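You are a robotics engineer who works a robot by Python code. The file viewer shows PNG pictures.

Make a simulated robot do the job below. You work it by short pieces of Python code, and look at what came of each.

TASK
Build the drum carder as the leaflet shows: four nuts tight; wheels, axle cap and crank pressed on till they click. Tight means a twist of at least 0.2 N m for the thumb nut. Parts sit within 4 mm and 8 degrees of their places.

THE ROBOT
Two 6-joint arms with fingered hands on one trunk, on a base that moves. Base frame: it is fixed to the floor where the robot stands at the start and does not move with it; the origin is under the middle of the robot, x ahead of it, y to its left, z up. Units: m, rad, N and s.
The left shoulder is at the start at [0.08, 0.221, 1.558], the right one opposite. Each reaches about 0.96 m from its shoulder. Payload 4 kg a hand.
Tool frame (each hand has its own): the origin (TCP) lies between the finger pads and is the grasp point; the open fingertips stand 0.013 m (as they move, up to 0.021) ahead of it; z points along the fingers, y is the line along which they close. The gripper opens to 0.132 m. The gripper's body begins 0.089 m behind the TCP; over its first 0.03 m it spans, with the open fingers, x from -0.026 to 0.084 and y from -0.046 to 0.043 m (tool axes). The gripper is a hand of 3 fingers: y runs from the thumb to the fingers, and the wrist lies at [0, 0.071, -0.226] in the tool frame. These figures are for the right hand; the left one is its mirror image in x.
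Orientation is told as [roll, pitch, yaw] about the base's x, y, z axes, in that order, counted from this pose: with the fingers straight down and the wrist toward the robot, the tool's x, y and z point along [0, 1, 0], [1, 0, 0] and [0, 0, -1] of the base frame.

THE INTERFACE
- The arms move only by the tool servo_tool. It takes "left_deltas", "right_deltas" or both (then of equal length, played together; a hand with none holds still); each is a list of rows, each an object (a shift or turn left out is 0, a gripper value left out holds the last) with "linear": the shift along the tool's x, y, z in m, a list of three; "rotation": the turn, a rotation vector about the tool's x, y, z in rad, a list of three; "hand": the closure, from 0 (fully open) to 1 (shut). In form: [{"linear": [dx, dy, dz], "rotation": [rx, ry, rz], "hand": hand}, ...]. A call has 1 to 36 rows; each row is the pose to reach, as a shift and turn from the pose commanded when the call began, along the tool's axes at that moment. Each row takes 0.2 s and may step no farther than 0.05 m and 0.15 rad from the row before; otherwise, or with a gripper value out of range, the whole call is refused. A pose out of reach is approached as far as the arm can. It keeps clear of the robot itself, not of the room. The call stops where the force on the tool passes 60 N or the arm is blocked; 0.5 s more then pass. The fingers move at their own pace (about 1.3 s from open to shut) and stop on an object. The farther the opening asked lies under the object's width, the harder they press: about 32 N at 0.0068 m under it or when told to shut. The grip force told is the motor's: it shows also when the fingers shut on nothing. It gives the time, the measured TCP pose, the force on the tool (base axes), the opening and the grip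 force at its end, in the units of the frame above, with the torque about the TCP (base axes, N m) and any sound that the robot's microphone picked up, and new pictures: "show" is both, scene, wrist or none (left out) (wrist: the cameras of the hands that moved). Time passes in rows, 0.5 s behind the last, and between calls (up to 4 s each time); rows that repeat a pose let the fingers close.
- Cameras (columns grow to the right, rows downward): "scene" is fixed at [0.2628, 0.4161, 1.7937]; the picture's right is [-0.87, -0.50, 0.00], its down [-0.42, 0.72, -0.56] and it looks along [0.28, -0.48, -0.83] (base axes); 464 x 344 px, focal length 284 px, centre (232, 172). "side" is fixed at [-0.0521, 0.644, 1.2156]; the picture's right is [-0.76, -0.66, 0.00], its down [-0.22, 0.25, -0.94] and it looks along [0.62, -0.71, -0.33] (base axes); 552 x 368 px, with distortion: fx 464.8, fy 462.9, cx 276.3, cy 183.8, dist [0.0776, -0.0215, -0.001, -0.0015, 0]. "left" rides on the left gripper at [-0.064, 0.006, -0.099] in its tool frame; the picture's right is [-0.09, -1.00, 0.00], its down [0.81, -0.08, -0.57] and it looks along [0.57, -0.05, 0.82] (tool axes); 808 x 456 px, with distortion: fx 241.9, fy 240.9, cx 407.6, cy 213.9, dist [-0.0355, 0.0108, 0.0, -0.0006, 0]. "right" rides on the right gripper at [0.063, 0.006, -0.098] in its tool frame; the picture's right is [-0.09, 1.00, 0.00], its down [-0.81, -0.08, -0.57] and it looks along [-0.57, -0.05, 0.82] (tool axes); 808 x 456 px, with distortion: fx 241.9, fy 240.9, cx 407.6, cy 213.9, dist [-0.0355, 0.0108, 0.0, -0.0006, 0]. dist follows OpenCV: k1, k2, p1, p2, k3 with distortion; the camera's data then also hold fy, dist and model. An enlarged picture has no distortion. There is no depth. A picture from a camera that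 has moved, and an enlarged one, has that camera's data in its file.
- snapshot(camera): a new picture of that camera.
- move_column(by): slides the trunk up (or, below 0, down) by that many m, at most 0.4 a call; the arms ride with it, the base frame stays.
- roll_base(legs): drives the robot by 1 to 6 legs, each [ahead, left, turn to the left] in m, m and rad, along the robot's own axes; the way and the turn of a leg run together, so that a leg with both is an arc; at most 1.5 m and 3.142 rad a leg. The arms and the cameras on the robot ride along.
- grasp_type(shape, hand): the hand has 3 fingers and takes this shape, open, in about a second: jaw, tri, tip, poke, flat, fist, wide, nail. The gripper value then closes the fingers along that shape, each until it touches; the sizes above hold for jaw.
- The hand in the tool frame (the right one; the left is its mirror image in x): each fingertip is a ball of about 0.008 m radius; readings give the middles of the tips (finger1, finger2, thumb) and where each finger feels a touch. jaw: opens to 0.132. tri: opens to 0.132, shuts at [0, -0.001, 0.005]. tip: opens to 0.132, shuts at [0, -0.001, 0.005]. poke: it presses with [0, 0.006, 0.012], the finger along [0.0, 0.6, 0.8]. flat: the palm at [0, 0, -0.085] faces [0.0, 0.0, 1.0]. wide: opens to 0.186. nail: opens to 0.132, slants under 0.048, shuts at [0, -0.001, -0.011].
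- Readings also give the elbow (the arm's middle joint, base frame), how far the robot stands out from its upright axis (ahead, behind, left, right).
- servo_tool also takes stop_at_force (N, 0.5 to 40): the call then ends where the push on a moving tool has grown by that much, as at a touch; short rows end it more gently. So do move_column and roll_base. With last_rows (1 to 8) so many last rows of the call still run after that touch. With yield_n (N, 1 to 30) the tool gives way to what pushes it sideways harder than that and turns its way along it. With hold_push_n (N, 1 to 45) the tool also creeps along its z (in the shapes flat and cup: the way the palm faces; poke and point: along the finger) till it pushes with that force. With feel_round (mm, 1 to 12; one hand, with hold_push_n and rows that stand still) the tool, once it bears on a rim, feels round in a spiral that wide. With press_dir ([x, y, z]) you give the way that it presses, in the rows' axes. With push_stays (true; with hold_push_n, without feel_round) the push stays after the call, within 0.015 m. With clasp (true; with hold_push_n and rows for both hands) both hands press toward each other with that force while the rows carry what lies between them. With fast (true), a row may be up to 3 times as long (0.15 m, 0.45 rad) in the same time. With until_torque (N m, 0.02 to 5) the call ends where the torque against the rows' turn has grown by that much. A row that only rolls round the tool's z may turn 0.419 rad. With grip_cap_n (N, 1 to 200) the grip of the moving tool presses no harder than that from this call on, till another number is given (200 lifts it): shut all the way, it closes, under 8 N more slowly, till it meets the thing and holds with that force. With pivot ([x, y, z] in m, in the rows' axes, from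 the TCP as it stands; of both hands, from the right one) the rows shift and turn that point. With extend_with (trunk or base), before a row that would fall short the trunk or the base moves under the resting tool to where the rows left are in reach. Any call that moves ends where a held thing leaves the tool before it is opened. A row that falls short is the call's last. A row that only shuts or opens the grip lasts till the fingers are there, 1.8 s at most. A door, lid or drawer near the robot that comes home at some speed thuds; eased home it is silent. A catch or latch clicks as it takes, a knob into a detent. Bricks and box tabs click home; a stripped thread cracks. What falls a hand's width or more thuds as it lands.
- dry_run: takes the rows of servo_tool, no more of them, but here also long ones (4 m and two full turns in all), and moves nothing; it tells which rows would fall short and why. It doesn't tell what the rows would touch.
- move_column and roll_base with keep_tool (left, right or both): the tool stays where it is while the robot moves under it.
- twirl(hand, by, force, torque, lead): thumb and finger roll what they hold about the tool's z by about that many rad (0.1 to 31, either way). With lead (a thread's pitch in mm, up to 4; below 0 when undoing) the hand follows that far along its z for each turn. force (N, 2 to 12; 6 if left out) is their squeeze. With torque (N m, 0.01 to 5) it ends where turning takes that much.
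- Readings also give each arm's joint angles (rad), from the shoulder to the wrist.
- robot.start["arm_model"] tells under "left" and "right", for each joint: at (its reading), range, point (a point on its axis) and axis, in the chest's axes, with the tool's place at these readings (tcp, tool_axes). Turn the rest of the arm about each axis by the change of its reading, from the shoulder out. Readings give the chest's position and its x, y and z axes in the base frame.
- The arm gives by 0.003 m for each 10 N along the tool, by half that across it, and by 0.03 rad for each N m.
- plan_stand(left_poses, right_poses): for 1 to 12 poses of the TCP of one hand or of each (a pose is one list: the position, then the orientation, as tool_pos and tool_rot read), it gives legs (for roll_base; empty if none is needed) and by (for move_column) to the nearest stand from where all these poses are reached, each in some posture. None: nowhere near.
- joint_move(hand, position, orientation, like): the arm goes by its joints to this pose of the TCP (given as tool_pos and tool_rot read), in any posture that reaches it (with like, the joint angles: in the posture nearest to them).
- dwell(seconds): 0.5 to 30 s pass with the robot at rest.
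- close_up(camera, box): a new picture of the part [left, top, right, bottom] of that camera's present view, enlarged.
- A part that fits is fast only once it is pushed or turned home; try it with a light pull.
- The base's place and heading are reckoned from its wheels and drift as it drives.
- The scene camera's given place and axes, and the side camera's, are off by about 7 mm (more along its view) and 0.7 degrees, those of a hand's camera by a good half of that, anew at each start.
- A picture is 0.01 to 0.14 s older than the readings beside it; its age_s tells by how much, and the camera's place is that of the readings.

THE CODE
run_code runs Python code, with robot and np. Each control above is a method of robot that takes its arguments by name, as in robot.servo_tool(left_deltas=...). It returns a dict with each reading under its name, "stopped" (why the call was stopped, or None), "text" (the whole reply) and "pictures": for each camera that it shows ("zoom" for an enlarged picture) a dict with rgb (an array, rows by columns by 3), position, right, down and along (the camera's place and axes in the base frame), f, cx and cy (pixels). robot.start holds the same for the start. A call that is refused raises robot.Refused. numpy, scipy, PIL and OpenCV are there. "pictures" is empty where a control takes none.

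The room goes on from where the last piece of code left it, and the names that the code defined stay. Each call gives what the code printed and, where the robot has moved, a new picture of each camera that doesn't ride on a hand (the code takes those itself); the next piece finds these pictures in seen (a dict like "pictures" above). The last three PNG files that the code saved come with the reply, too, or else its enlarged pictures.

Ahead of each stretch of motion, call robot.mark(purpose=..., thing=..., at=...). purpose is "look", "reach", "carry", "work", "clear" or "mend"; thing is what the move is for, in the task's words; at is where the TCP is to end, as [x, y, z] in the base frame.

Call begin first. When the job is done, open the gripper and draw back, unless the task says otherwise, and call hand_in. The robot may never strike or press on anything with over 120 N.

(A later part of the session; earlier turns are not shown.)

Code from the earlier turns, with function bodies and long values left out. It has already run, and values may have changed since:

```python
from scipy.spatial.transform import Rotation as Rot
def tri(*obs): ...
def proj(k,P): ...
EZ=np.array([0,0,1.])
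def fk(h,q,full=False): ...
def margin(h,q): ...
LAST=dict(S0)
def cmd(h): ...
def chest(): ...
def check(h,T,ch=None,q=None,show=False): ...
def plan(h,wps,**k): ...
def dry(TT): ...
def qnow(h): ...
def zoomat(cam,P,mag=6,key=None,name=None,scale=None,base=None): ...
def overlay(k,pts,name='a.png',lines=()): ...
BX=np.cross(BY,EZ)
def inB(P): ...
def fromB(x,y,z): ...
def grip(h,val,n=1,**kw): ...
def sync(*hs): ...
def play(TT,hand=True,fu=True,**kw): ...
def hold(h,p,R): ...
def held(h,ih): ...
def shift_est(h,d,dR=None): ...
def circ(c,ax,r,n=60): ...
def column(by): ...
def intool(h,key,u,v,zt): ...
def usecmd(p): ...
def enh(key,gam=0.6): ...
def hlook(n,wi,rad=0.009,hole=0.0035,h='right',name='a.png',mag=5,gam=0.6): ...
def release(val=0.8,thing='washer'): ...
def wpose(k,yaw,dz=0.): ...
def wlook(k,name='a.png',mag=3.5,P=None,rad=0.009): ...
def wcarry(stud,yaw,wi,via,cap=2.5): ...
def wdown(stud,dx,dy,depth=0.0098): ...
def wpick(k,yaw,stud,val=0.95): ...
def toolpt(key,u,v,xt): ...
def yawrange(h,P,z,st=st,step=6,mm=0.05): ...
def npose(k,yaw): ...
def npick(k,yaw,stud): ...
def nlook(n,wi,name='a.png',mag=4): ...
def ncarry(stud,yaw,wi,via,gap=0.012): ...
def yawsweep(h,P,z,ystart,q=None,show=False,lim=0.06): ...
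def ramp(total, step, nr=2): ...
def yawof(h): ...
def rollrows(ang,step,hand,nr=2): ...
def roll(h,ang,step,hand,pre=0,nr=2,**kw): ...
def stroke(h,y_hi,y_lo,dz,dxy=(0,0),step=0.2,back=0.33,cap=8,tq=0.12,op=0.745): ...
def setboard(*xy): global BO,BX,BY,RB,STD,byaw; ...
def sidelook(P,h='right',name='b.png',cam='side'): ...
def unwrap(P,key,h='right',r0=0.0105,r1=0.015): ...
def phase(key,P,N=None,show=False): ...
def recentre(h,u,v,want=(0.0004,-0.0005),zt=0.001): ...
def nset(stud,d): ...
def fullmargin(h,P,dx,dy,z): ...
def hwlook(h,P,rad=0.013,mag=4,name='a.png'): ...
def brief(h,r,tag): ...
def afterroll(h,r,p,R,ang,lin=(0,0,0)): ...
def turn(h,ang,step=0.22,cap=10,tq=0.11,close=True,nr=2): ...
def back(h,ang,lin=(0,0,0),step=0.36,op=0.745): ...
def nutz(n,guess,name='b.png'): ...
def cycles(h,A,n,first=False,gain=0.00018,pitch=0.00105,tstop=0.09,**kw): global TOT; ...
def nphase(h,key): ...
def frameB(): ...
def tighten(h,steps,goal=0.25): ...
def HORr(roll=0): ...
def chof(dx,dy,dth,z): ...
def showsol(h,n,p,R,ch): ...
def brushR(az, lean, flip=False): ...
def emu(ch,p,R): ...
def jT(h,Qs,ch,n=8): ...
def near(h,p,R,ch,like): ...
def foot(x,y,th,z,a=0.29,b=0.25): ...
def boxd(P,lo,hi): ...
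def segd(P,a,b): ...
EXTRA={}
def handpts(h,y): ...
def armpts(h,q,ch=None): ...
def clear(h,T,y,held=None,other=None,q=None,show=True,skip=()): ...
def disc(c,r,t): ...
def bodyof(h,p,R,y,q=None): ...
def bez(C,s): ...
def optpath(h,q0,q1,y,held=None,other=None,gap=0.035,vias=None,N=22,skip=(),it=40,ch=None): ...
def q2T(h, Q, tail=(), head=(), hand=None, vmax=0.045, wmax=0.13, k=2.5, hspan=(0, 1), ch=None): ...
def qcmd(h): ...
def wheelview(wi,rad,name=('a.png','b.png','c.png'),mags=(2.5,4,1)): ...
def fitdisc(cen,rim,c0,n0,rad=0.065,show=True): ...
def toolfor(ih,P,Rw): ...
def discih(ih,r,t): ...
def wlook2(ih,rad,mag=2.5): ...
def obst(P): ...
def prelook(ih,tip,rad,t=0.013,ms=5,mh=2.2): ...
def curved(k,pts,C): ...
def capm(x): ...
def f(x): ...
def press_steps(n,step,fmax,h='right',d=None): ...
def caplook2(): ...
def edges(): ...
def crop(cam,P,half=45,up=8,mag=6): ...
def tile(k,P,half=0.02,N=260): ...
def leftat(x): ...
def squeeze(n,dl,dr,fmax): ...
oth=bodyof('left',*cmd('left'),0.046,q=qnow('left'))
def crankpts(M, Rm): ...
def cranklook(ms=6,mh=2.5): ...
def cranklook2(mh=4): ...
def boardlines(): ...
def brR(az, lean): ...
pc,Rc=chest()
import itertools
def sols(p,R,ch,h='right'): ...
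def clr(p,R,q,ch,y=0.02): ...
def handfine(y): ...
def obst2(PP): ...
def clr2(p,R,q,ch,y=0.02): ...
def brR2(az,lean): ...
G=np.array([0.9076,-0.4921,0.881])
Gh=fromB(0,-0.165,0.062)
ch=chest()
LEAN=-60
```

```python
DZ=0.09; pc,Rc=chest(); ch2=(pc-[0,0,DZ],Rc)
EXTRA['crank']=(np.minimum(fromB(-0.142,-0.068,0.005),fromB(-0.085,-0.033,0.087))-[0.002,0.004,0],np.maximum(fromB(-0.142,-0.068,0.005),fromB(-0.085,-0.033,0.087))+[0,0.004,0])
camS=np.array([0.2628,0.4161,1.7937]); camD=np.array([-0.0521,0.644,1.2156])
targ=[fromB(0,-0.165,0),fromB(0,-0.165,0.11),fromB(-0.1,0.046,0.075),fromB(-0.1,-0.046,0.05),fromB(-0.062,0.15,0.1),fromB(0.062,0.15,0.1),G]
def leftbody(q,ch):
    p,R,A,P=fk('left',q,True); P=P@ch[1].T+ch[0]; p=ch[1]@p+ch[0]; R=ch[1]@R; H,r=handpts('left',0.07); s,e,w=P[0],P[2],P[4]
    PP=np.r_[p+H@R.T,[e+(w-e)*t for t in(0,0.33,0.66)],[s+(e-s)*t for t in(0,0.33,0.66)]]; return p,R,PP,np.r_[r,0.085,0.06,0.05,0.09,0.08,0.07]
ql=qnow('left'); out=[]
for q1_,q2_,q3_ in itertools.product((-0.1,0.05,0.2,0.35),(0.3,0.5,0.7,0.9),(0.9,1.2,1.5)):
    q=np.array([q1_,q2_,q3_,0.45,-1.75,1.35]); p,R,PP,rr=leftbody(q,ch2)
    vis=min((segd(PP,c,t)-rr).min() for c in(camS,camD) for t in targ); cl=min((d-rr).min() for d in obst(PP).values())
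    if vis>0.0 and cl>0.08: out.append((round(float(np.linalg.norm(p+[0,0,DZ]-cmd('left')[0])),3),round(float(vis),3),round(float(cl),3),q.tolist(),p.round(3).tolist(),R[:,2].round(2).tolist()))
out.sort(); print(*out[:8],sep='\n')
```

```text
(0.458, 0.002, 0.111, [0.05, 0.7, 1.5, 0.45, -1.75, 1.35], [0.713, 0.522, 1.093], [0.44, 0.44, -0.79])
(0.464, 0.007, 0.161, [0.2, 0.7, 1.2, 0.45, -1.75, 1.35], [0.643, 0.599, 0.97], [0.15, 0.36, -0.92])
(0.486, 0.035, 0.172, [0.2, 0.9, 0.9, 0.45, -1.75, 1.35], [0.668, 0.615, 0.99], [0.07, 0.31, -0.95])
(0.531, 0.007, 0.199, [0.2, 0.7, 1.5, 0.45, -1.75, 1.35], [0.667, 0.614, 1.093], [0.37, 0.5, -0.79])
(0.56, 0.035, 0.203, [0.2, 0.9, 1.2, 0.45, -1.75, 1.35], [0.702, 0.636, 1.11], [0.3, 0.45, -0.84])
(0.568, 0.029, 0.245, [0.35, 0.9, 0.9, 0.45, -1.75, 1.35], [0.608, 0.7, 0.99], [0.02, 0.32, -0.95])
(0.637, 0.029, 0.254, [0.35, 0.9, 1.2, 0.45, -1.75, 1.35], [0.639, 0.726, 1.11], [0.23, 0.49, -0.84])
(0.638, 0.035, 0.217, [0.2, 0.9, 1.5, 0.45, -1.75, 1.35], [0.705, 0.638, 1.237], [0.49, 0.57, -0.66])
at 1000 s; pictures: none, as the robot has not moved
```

```python
pairs=[(camS,fromB(0,-0.165,0)),(camS,G),(camD,fromB(0,-0.165,0.11)),(camD,G),(camD,fromB(-0.1,0.046,0.075)),(camD,fromB(-0.1,-0.046,0.05))]
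out=[]
for q1_,q2_,q3_,q5_ in itertools.product((-0.3,-0.2,-0.1,0.0,0.1,0.2),(0.1,0.3,0.5,0.6,0.7,0.8),(0.9,1.2,1.5,1.8),(-1.6,-1.85)):
    q=np.array([q1_,q2_,q3_,0.45,q5_,1.35]); p,R,PP,rr=leftbody(q,ch2)
    vis=[(segd(PP,c,t)-rr).min() for c,t in pairs]; cl=min((d-rr).min() for d in obst(PP).values())
    if min(vis)>-0.005 and cl>0.08: out.append((round(float(np.linalg.norm(p+[0,0,DZ]-cmd('left')[0])),3),np.round(vis,2).tolist(),round(float(cl),3),q.tolist(),p.round(3).tolist(),R[:,2].round(2).tolist()))
out.sort(); print(*out[:8],sep='\n')
```

```text
(0.376, [0.05, 0.22, 0.04, 0.02, 0.1, 0.1], 0.085, [-0.3, 0.8, 1.5, 0.45, -1.85, 1.35], [0.772, 0.288, 1.151], [0.58, 0.26, -0.77])
(0.377, [0.12, 0.24, 0.0, 0.01, 0.04, 0.05], 0.083, [-0.1, 0.7, 1.5, 0.45, -1.85, 1.35], [0.727, 0.419, 1.083], [0.43, 0.35, -0.83])
(0.38, [0.14, 0.24, 0.05, 0.05, 0.06, 0.08], 0.094, [0.1, 0.8, 0.9, 0.45, -1.85, 1.35], [0.642, 0.526, 0.923], [-0.06, 0.23, -0.97])
(0.4, [0.15, 0.24, 0.01, 0.02, 0.03, 0.04], 0.115, [0.1, 0.7, 1.2, 0.45, -1.85, 1.35], [0.655, 0.532, 0.966], [0.12, 0.31, -0.94])
(0.403, [0.08, 0.24, 0.04, 0.03, 0.09, 0.09], 0.085, [-0.2, 0.8, 1.5, 0.45, -1.85, 1.35], [0.766, 0.357, 1.151], [0.55, 0.32, -0.77])
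(0.404, [0.14, 0.24, 0.05, 0.05, 0.06, 0.08], 0.089, [0.1, 0.8, 0.9, 0.45, -1.6, 1.35], [0.692, 0.549, 0.927], [0.11, 0.31, -0.94])
(0.421, [0.14, 0.24, 0.01, 0.02, 0.04, 0.05], 0.099, [0.0, 0.7, 1.5, 0.45, -1.85, 1.35], [0.707, 0.484, 1.083], [0.4, 0.39, -0.83])
(0.428, [0.15, 0.24, 0.01, 0.02, 0.03, 0.04], 0.102, [0.1, 0.7, 1.2, 0.45, -1.6, 1.35], [0.703, 0.555, 0.98], [0.28, 0.39, -0.88])
at 1000 s; pictures: none, as the robot has not moved
```

```python
ch=chest(); sync('left')
pl,Rl=cmd('left'); plu=pl+np.array([0,0,0.045])+0.004*BX
qL0=near('left',plu,Rl,ch,qnow('left')); qL1=np.array([0.08,0.78,0.95,0.5,-1.8,1.35])
QL=optpath('left',qL0,qL1,0.046,gap=0.045); TL=q2T('left',QL,head=[(plu,Rl,0.6)],hand=0.0,hspan=(0.3,0.9),vmax=0.04)
check('left',TL); clear('left',TL,0.06); print(np.array([t[0] for t in TL])[::2].round(3))
AZ=-5; Rb=brR2(AZ,LEAN); dB=np.array([np.cos(np.radians(AZ)),np.sin(np.radians(AZ)),0]); gB=G-Rb@np.array([0,0.0007,0.005])
preB=gB-0.05*dB+[0,0,0.012]
qR1=near('right',preB+[0,0,DZ],Rb,ch,[0.84,0.5,0.95,-0.9,-0.45,-0.9]); print(qR1.round(2), near('right',gB,Rb,ch2,qR1).round(2))
pr,Rr=cmd('right'); prb=pr-0.035*BX+[0,0,0.006]
qR0=near('right',prb,Rr,ch,qnow('right')); candsB=[]
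for vi in (None,[[-1.2,-0.3,1.9,-1.1,-1.1,2.3],[-0.6,-0.3,2.2,-0.9,-1.0,1.5],[0.2,0.0,2.0,-0.8,-0.8,0.5],[0.7,0.3,1.4,-0.8,-0.6,-0.4]]):
    QR=optpath('right',qR0,qR1,0.03,other=oth,vias=vi,gap=0.045)
    TR=q2T('right',QR,head=[(prb,Rr,0.5)],hand=0.72,hspan=(0,0.001)); TR=[(pr,Rr,0.85),(pr,Rr,0.72)]+TR
    check('right',TR); clear('right',TR,0.028,other=oth); print(np.array([t[0] for t in TR])[::3].round(3)); print('q5',np.array(QR)[::4,4].round(2)); candsB.append(TR)
    dry({'left':TL,'right':TR})
```

```text
opt cost 0.0036 len 0.361 viol 0.001
 check left 14 rows; margin(row,joint) (np.float64(0.196), 10, 4) max dq 0.08 ik err 0.0 q end [ 0.08  0.78  0.95  0.5  -1.8   1.35]
 clear left {'frame': (np.float64(0.006), 0, 8), 'axles': (np.float64(0.006), 0, 8), 'drum': (np.float64(0.023), 0, 9), 'nuts': (np.float64(0.043), 4, 0), 'leaf': (np.float64(0.046), 0, 13)}
[[0.661 0.162 0.907]
 [0.666 0.166 0.938]
 [0.683 0.215 0.971]
 [0.686 0.29  0.987]
 [0.681 0.367 0.997]
 [0.674 0.444 1.008]
 [0.665 0.502 1.017]]
[ 0.88  0.33  1.24 -0.68 -0.52 -1.18] [ 0.84  0.5   0.95 -0.89 -0.46 -0.94]
 opt cost 0.0366 len 0.857 viol 0.003
 check right 29 rows; margin(row,joint) (np.float64(0.155), 2, 5) max dq 0.2 ik err 0.0 q end [ 0.88  0.33  1.24 -0.68 -0.52 -1.18]
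 clear right {'crank': (np.float64(-0.006), 3, 4), 'bigw': (np.float64(0.003), 1, 8), 'smallw': (np.float64(0.005), 1, 8), 'axles': (np.float64(0.015), 0, 0), 'frame': (np.float64(0.018), 0, 8), 'shelf': (np.float64(0.03), 28, 12), 'drum': (np.float64(0.035), 0, 8), 'board': (np.float64(0.044), 0, 9), 'nuts': (np.float64(0.045), 13, 10), 'table': (np.float64(0.052), 1, 10)}
[[ 0.462  0.131  0.897]
 [ 0.445  0.133  0.902]
 [ 0.429  0.135  0.97 ]
 [ 0.473  0.088  1.024]
 [ 0.537  0.018  1.036]
 [ 0.606 -0.059  1.025]
 [ 0.678 -0.151  1.009]
 [ 0.744 -0.262  0.997]
 [ 0.803 -0.381  0.99 ]
 [ 0.85  -0.48   0.986]]
q5 [-1.12 -1.23 -1.33 -1.38 -1.38 -1.32 -1.21 -1.06 -0.89 -0.7 ]
 dry: every row is in reach
left fingertips at the last pose, as now bent (base frame): [[0.664, 0.557, 1.023], [0.64, 0.553, 1.021], [0.666, 0.466, 1.005]]
right fingertips at the last pose, as now bent (base frame): [[0.849, -0.47, 0.975], [0.861, -0.474, 0.996], [0.852, -0.499, 0.985]]
 opt cost 0.0366 len 0.857 viol 0.003
 check right 29 rows; margin(row,joint) (np.float64(0.155), 2, 5) max dq 0.2 ik err 0.0 q end [ 0.88  0.33  1.24 -0.68 -0.52 -1.18]
 clear right {'crank': (np.float64(-0.006), 3, 4), 'bigw': (np.float64(0.003), 1, 8), 'smallw': (np.float64(0.005), 1, 8), 'axles': (np.float64(0.015), 0, 0), 'frame': (np.float64(0.018), 0, 8), 'shelf': (np.float64(0.03), 28, 12), 'drum': (np.float64(0.035), 0, 8), 'board': (np.float64(0.044), 0, 9), 'nuts': (np.float64(0.045), 13, 10), 'table': (np.float64(0.052), 1, 10)}
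[[ 0.462  0.131  0.897]
 [ 0.445  0.133  0.902]
 [ 0.429  0.135  0.97 ]
 [ 0.473  0.088  1.024]
 [ 0.537  0.018  1.036]
 [ 0.606 -0.059  1.025]
 [ 0.678 -0.151  1.009]
 [ 0.744 -0.262  0.997]
 [ 0.803 -0.381  0.99 ]
 [ 0.85  -0.48   0.986]]
q5 [-1.12 -1.23 -1.33 -1.38 -1.38 -1.32 -1.21 -1.06 -0.89 -0.7 ]
 dry: every row is in reach
left fingertips at the last pose, as now bent (base frame): [[0.664, 0.557, 1.023], [0.64, 0.553, 1.021], [0.666, 0.466, 1.005]]
right fingertips at the last pose, as now bent (base frame): [[0.849, -0.47, 0.975], [0.861, -0.474, 0.996], [0.852, -0.499, 0.985]]
at 1000 s; pictures: scene, side
```

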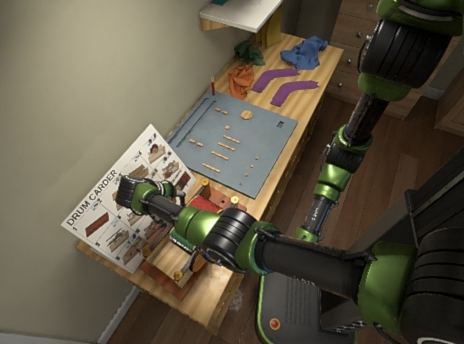

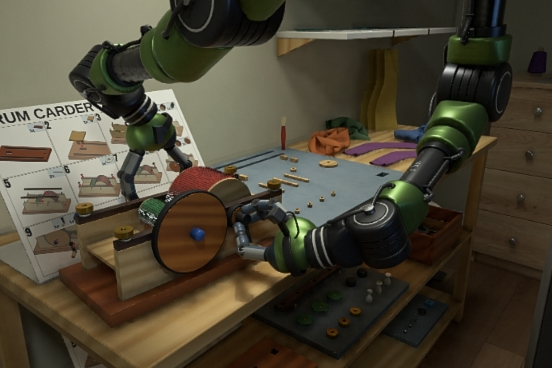

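```python
TR=candsB[0][2:]; print([round((pr-t[0])@BX*1000,1) for t in TR[:6]])
TR=[(pr,Rr,0.85),(pr-0.001*BX,Rr,0.78)]+[(t[0],t[1],0.78 if i<2 else 0.72) for i,t in enumerate(TR)]
robot.mark(purpose='reach',thing='brush',at=list(map(float,gB)))
r=play({'left':TL,'right':TR},fu=False); sync()
if not r['stopped']:
    r=column(-DZ)
    print(cmd('right')[0]-preB)
    def brushlook(foot,top,mh=2.5,sm=6):
        ax=(top-foot)/np.linalg.norm(top-foot); L=[circ(foot,ax,0.006),circ(top,ax,0.0062),[foot,top]]
        z=zoomat('right',0.4*foot+0.6*top,mag=mh,key='hw',scale=1.5); usecmd(z); enh('hw',0.7); overlay('hw',{},'a.png',L); print('hand foot',proj('hw',foot).round(1),'top',proj('hw',top).round(1))
        sidelook(0.3*foot+0.7*top)
    bfoot=np.array([0.9094,-0.4947,0.8175]); btop=np.array([0.9073,-0.4917,0.8987])
    brushlook(bfoot,btop,mh=1.8)
```

```text
[np.float64(4.2), np.float64(16.7), np.float64(30.4), np.float64(36.5), np.float64(32.5), np.float64(22.0)]
t 1006.1 stopped: None | chest z 1.4762
  left [0.6644 0.5086 1.0186] rpy [ -3.55 -11.63  98.49] F [0.5, 0.3, -0.1] T [0.0, -0.01, 0.0] w 0.1316 gf 0.1 q [ 0.08  0.76  0.98  0.51 -1.82  1.35]
  right [ 0.8514 -0.4874  0.9858] rpy [-59.99   0.11  85.02] F [-0.2, -0.2, 0.2] T [0.02, 0.01, 0.0] w 0.0381 gf 0.0 q [ 0.88  0.32  1.28 -0.66 -0.52 -1.2 ]
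  > left joints allow a turn about the tool's z of: [1.222, -1.571]
  > right joints allow a turn about the tool's z of: [5.411, -0.524]
t 1007.7 stopped: None | chest z 1.3855
  left [0.6639 0.5076 0.9295] rpy [ -3.84 -11.63  98.43] F [-1.6, -0.2, 0.4] T [0.0, 0.03, -0.02] w 0.1316 gf 0.1 q [ 0.08  0.77  0.99  0.51 -1.82  1.36]
  right [ 0.8517 -0.4877  0.8962] rpy [-60.05   0.17  84.97] F [0.0, -0.3, 0.3] T [0.0, -0.03, 0.01] w 0.0381 gf 0.0 q [ 0.88  0.32  1.28 -0.66 -0.53 -1.2 ]
[-0.0017  0.0004  0.0007]
hand foot [583.4 177.8] top [613.2 462.5]
side pred [556.2 374.4]
at 1008 s; pictures: scene, side, a.png, b.png
```

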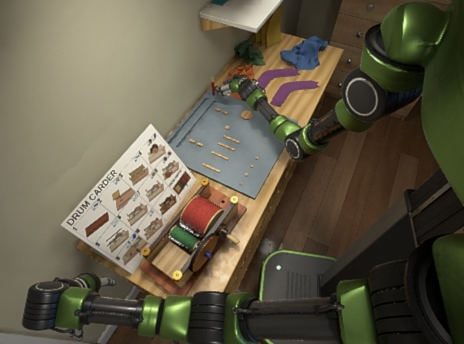

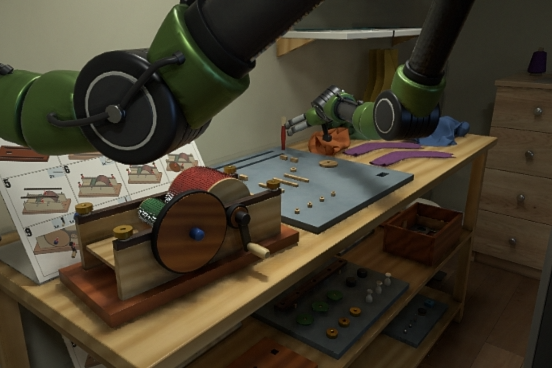

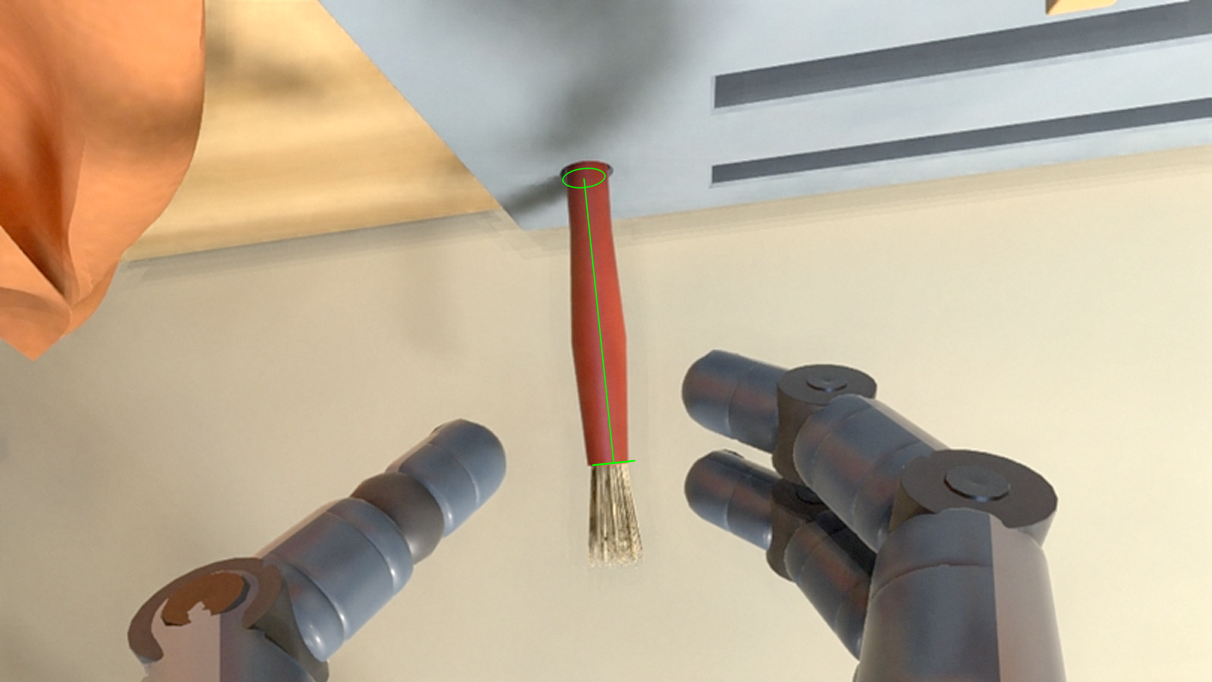

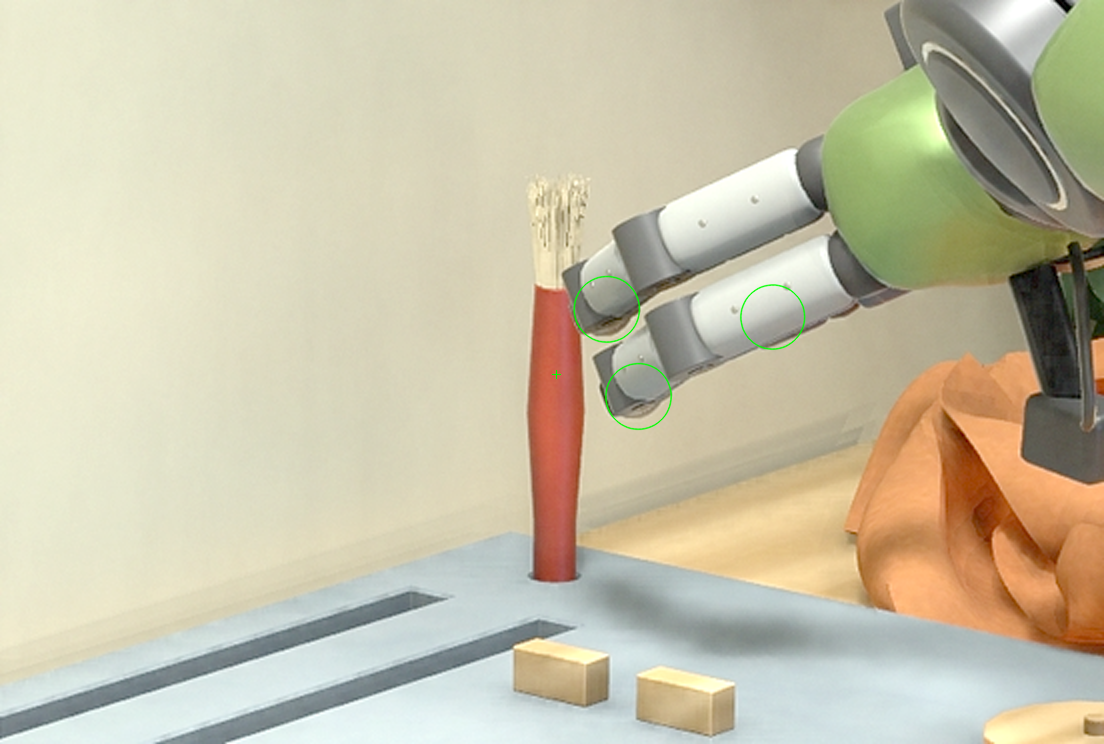

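```python
shift_est('right',np.array([0,0,0.0022]))
bfoot=np.array([0.9087,-0.4936,0.8175]); btop=np.array([0.9081,-0.4932,0.8987])
G=np.array([0.9082,-0.4933,0.8815]); gB=G-Rb@np.array([0,0.0007,0.005])
robot.mark(purpose='reach',thing='brush',at=list(map(float,gB)))
T=plan('right',[(gB-0.012*dB+[0,0,0.001],Rb,0.74,0.06),(gB,Rb,0.78,0.035)],sm=0.3); check('right',T)
r=play({'right':T},fu=False); print(LAST['right_fingertips']); brushlook(bfoot,btop,mh=1.5)
zoomat('scene',G,mag=6,key='bc',scale=2); enh('bc',0.7); pc_,Rc_=cmd('right'); vd=(G-camS)/np.linalg.norm(G-camS); overlay('bc',{'':G},'c.png',[circ(pc_+Rc_@np.array(t),vd,0.008) for t in LAST['right_fingertips']])
```

```text
check right 7 rows; margin(row,joint) (np.float64(0.934), 6, 2) max dq 0.06 ik err 0.0 q end [ 0.84  0.49  0.97 -0.88 -0.46 -0.95]
t 1010.4 stopped: None | chest z 1.3857
  right [ 0.9042 -0.4957  0.8836] rpy [-60.05   0.17  84.97] F [0.3, 0.3, -0.9] T [0.02, -0.04, -0.01] w 0.0294 gf 0.0 q [ 0.84  0.48  0.98 -0.88 -0.46 -0.95]
  > right joints allow a turn about the tool's z of: [2.793, -0.349]
[[0.0118, 0.0232, 0.0048], [-0.0119, 0.0227, 0.0052], [0.0001, -0.0241, 0.0033]]
hand foot [584.8 134. ] top [611.  466.1]
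side pred [557.  373.7]
at 1010 s; pictures: scene, side, a.png, b.png, c.png
```

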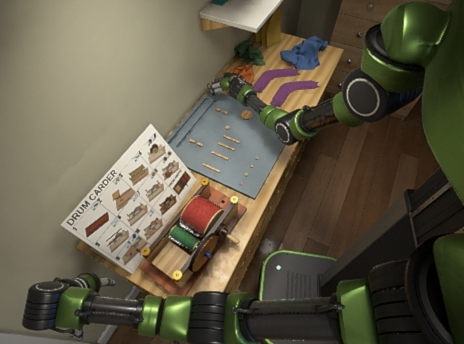

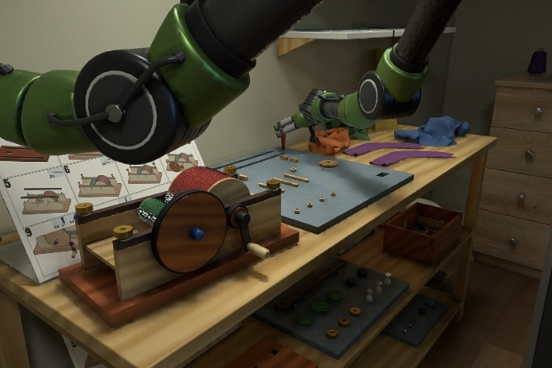

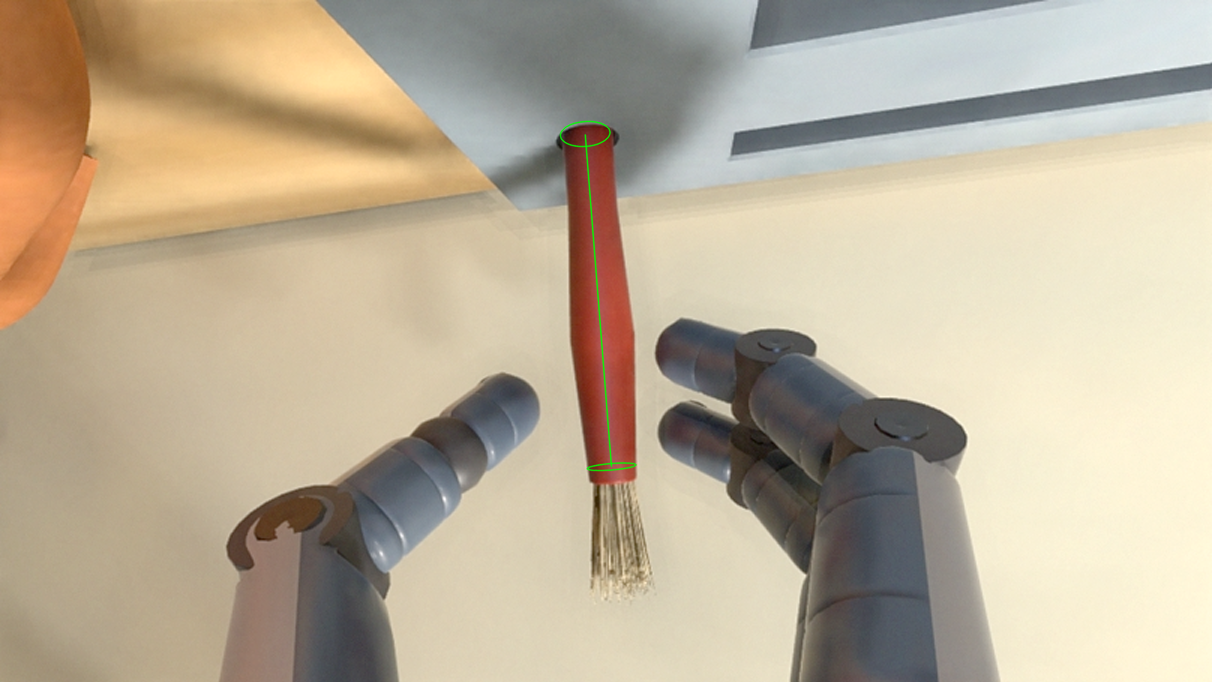

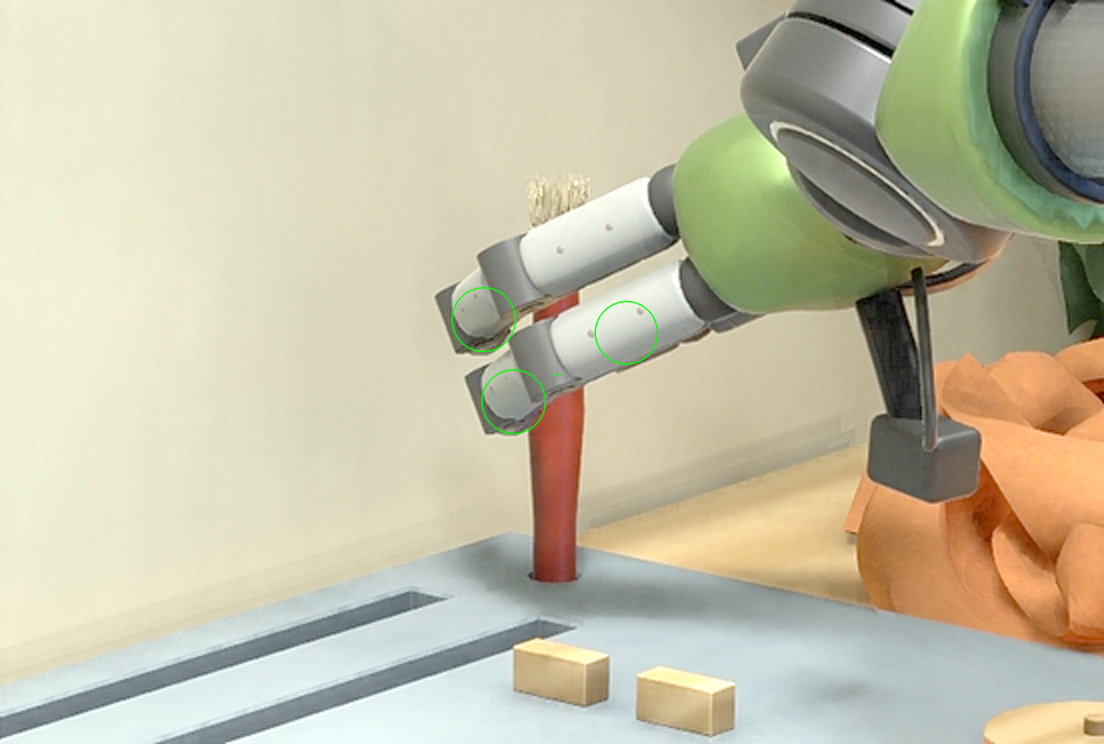

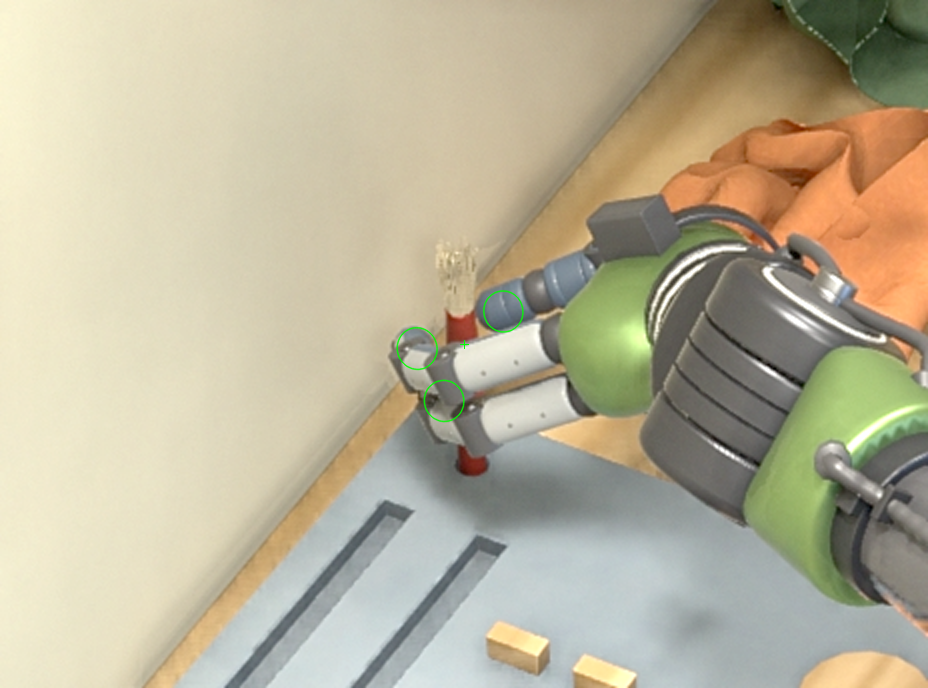

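```python
shift_est('right',0.0026*dB+np.array([0,-0.0006,-0.0008]))
T=[(gB,Rb,0.83),(gB,Rb,0.86)]
r=play({'right':T},fu=False,grip_cap_n=6); r=grip('right',1.0); brushlook(bfoot,btop,mh=1.5)
```

```text
t 1011.6 stopped: None | chest z 1.3857
  right [ 0.8999 -0.4934  0.8843] rpy [-60.05   0.06  84.97] F [0.2, -0.4, -0.2] T [-0.02, 0.03, 0.01] w 0.0185 gf 0.0 q [ 0.84  0.47  1.   -0.86 -0.46 -0.97]
  > right joints allow a turn about the tool's z of: [2.967, -0.349]
t 1012.6 stopped: None | chest z 1.3857
  right [ 0.8999 -0.4933  0.884 ] rpy [-60.05   0.11  84.91] F [-0.7, 0.4, 0.2] T [0.02, 0.04, 0.03] w 0.0091 gf 6.0 q [ 0.84  0.47  1.   -0.86 -0.46 -0.97]
  > left_mean force: [-0.18, 0.21, -0.12]
  > right_mean force: [0.1, -0.11, 0.23]
  > right_touch: [[0.0112, 0.0078, 0.0071], [-0.0099, 0.0071, 0.0028], [0.0004, -0.0059, 0.0054]]
  > right joints allow a turn about the tool's z of: [2.967, -0.349]
  tips [[0.0121, 0.0139, 0.0061], [-0.012, 0.0128, 0.0058], [-0.0005, -0.0121, 0.0038]]
hand foot [590.3 134.2] top [616.5 466.2]
side pred [557.  373.7]
at 1013 s; pictures: scene, side, a.png, b.png
```

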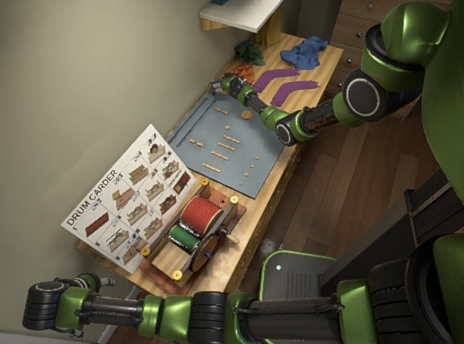

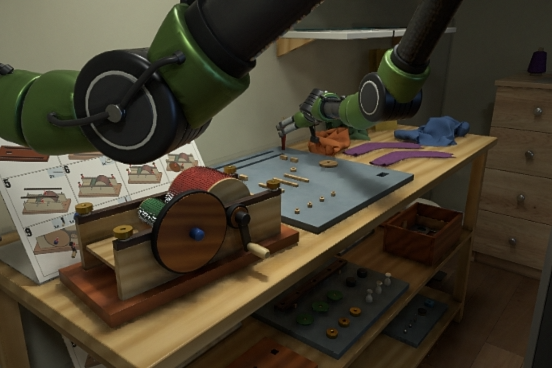

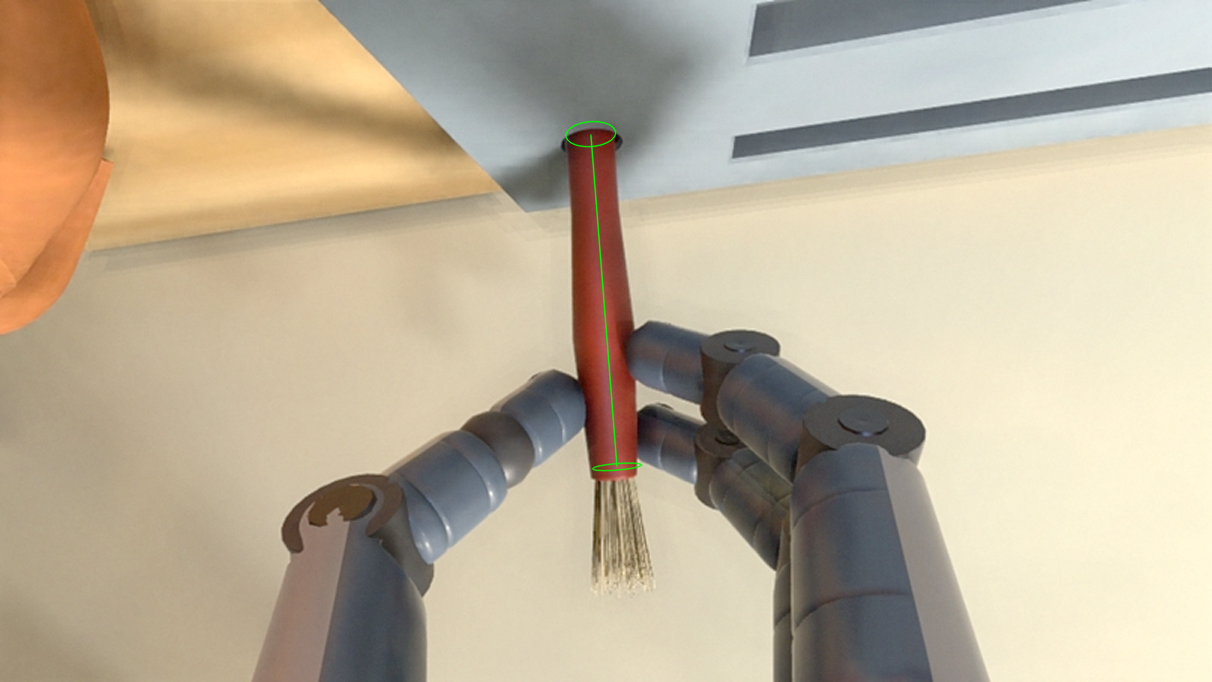

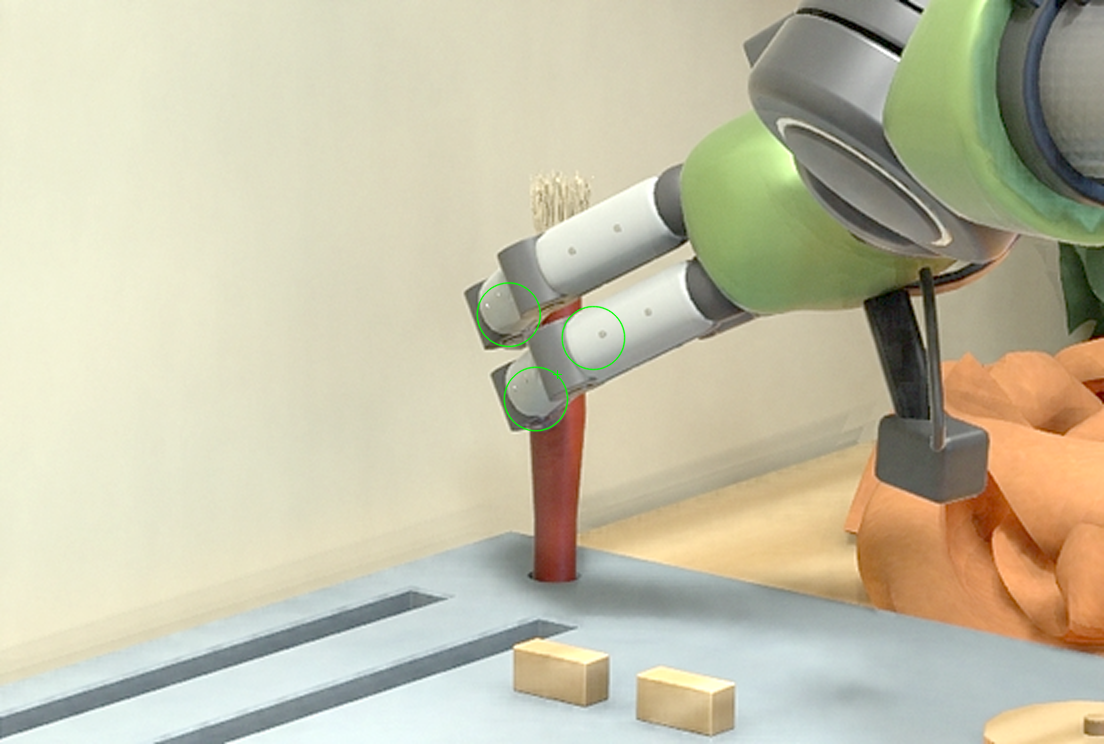

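```python
p,R=cmd('right'); ihF0=hold('right',bfoot,np.eye(3)); ihT0=hold('right',btop,np.eye(3))
robot.mark(purpose='carry',thing='brush',at=list(map(float,Gh)))
T=plan('right',[(p+[0,0,0.018],R,None,0.02),(p+[0,0,0.04],R,None,0.025)],sm=0.25)
r=play({'right':T},fu=False,stop_at_force=4); print(LAST['right_fingertips'])
f0=held('right',ihF0)[0]; t0=held('right',ihT0)[0]
brushlook(f0-[0,0,0.015],t0,mh=1.3)
print('side',proj('sw',f0-[0,0,0.015]).round(1),proj('sw',t0).round(1))
zoomat('scene',f0+[0,0,0.03],mag=6,key='bc',scale=2); enh('bc',0.7); overlay('bc',{'':f0-[0,0,0.015],' ':t0},'c.png'); print('scene',proj('bc',f0-[0,0,0.015]).round(1),proj('bc',t0).round(1))
```

```text
t 1015.2 stopped: None | chest z 1.3857
  right [ 0.9015 -0.4943  0.9239] rpy [-60.1    0.17  85.02] F [-0.2, 0.9, -0.8] T [0.04, 0.0, 0.02] w 0.0091 gf 5.7 q [ 0.84  0.45  1.15 -0.7  -0.56 -1.16]
  > right_touch: [[0.0106, 0.0077, 0.0067], [-0.0095, 0.0073, 0.0029], [-0.0001, -0.0049, 0.0046]]
  > right joints allow a turn about the tool's z of: [5.411, -0.524]
[[0.0121, 0.0139, 0.0061], [-0.012, 0.0128, 0.0058], [-0.0005, -0.0121, 0.0038]]
hand foot [589.6  92. ] top [616.7 437.9]
side pred [546.6 370.7]
side [544.1 613.8] [547.8 264.2]
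scene [475.2 432.3] [459.9 237.3]
at 1015 s; pictures: scene, side, a.png, b.png, c.png
```

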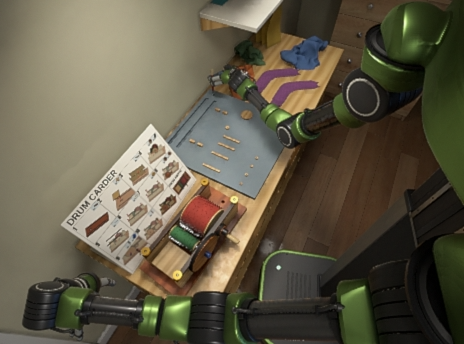

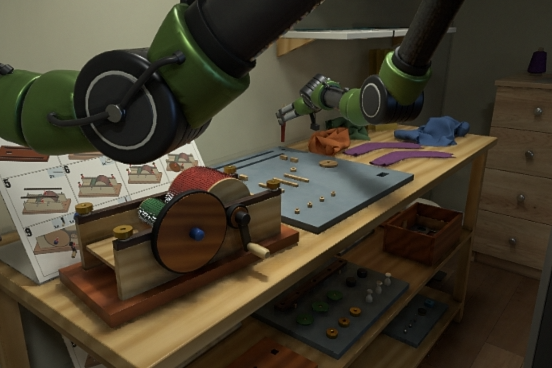

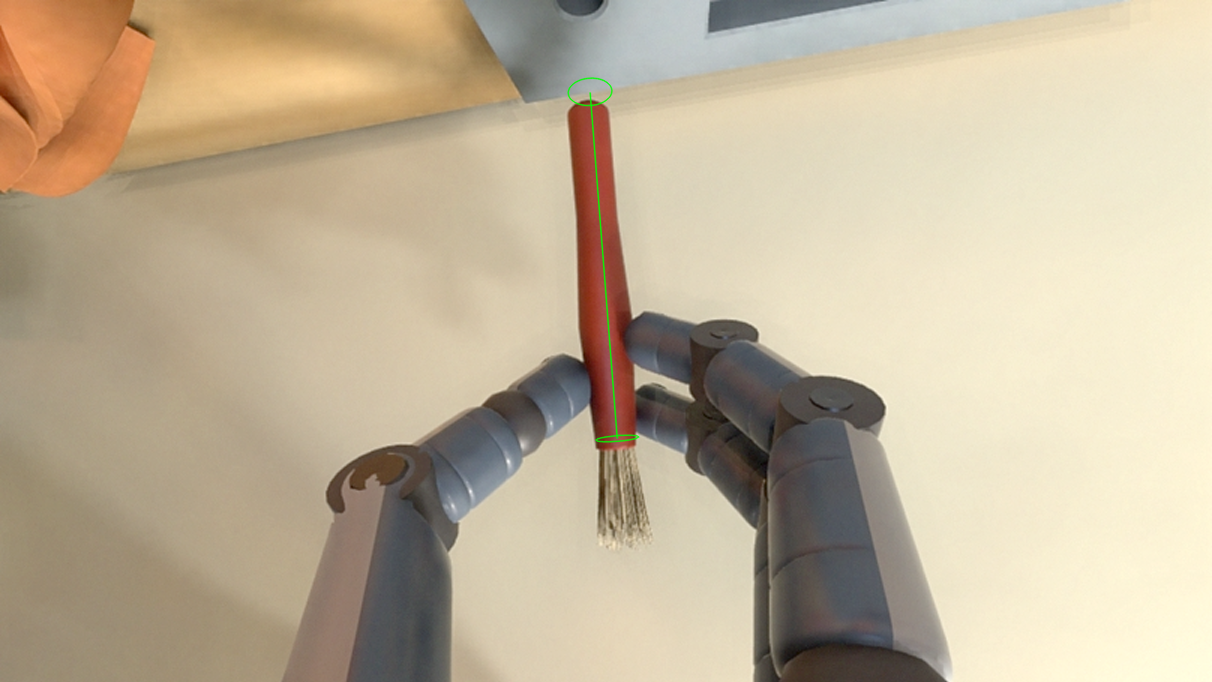

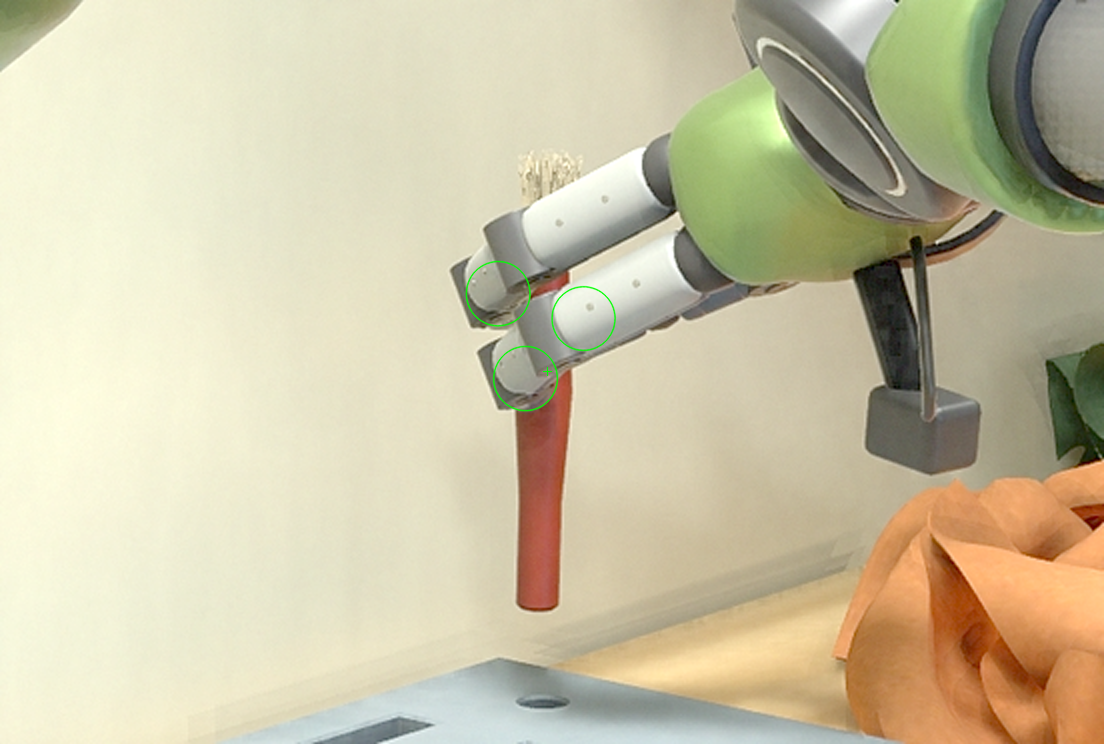

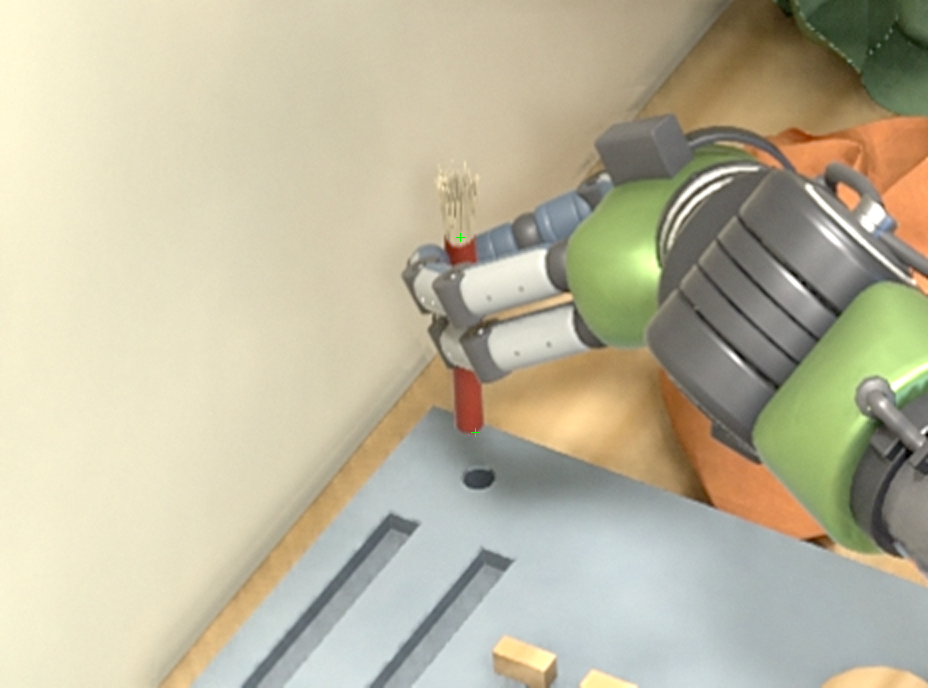

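```python
Fw,e1=tri(('sw',538,606),('bc',469.5,426),('hw',588,111)); Tw,e2=tri(('sw',550,259),('bc',460,238),('hw',616,446)); print(Fw,e1,Tw,e2, (Fw-(f0-[0,0,0.015]))*1000,(Tw-t0)*1000)
axw=(Tw-Fw)/np.linalg.norm(Tw-Fw); print('axis',axw,np.linalg.norm(Tw-Fw))
ihF=hold('right',Fw,np.eye(3)); ihT=hold('right',Tw,np.eye(3)); axT=(ihT[0]-ihF[0])/np.linalg.norm(ihT[0]-ihF[0]); print(ihF[0],ihT[0],axT)
def upright(R):
    a=R@axT; c=np.cross(a,EZ); return Rot.from_rotvec(c/np.linalg.norm(c)*np.arcsin(np.linalg.norm(c))).as_matrix()@R
hole=fromB(0.0002,-0.1652,0); ch=chest()
for az in (84,86,88,90):
    R=upright(brR2(az,LEAN)); p=hole+[0,0,-0.016]-R@ihF[0]; ss=sols(p,R,ch); print(az,inB(p).round(3),clr2(p,R,ss[0],ch,0.019),clr2(p,R,ss[0],ch,0.014),[(q.round(2).tolist(),round(float(margin('right',q).min()),2)) for q in ss])
```

```text
[ 0.9121 -0.4947  0.8443] [0.5, 0.6, 1.0] [ 0.9069 -0.4927  0.9403] [0.1, 1.0, 1.0] [ 3.4018 -1.116   1.8494] [-1.1805  0.5372  1.5641]
axis [-0.0539  0.0214  0.9983] 0.09607658979839835
[ 0.0648 -0.0004  0.047 ] [-0.0156  0.0012 -0.0055] [-0.8368  0.0166 -0.5473]
84 [ 0.001 -0.169  0.064] (0.009, 'frame') (0.01, 'frame') [([0.46, -0.38, 2.03, 0.93, -0.92, -3.04], -0.04), ([0.46, -0.38, 2.03, -2.21, 0.93, 0.1], 0.53)]
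86 [ 0.001 -0.169  0.064] (0.01, 'frame') (0.011, 'frame') [([0.47, -0.36, 2.02, 0.95, -0.96, -3.07], -0.06), ([0.47, -0.36, 2.02, -2.19, 0.96, 0.08], 0.55)]
88 [ 0.001 -0.169  0.064] (0.011, 'frame') (0.012, 'frame') [([0.48, -0.35, 2.01, 0.96, -1.0, -3.09], -0.09), ([0.48, -0.35, 2.01, -2.18, 1.0, 0.05], 0.56)]
90 [ 0.001 -0.169  0.064] (0.01, 'frame') (0.011, 'frame') [([0.49, -0.33, 1.99, 0.98, -1.04, -3.11], -0.11), ([0.49, -0.33, 1.99, -2.16, 1.04, 0.03], 0.57)]
at 1015 s; pictures: none, as the robot has not moved
```

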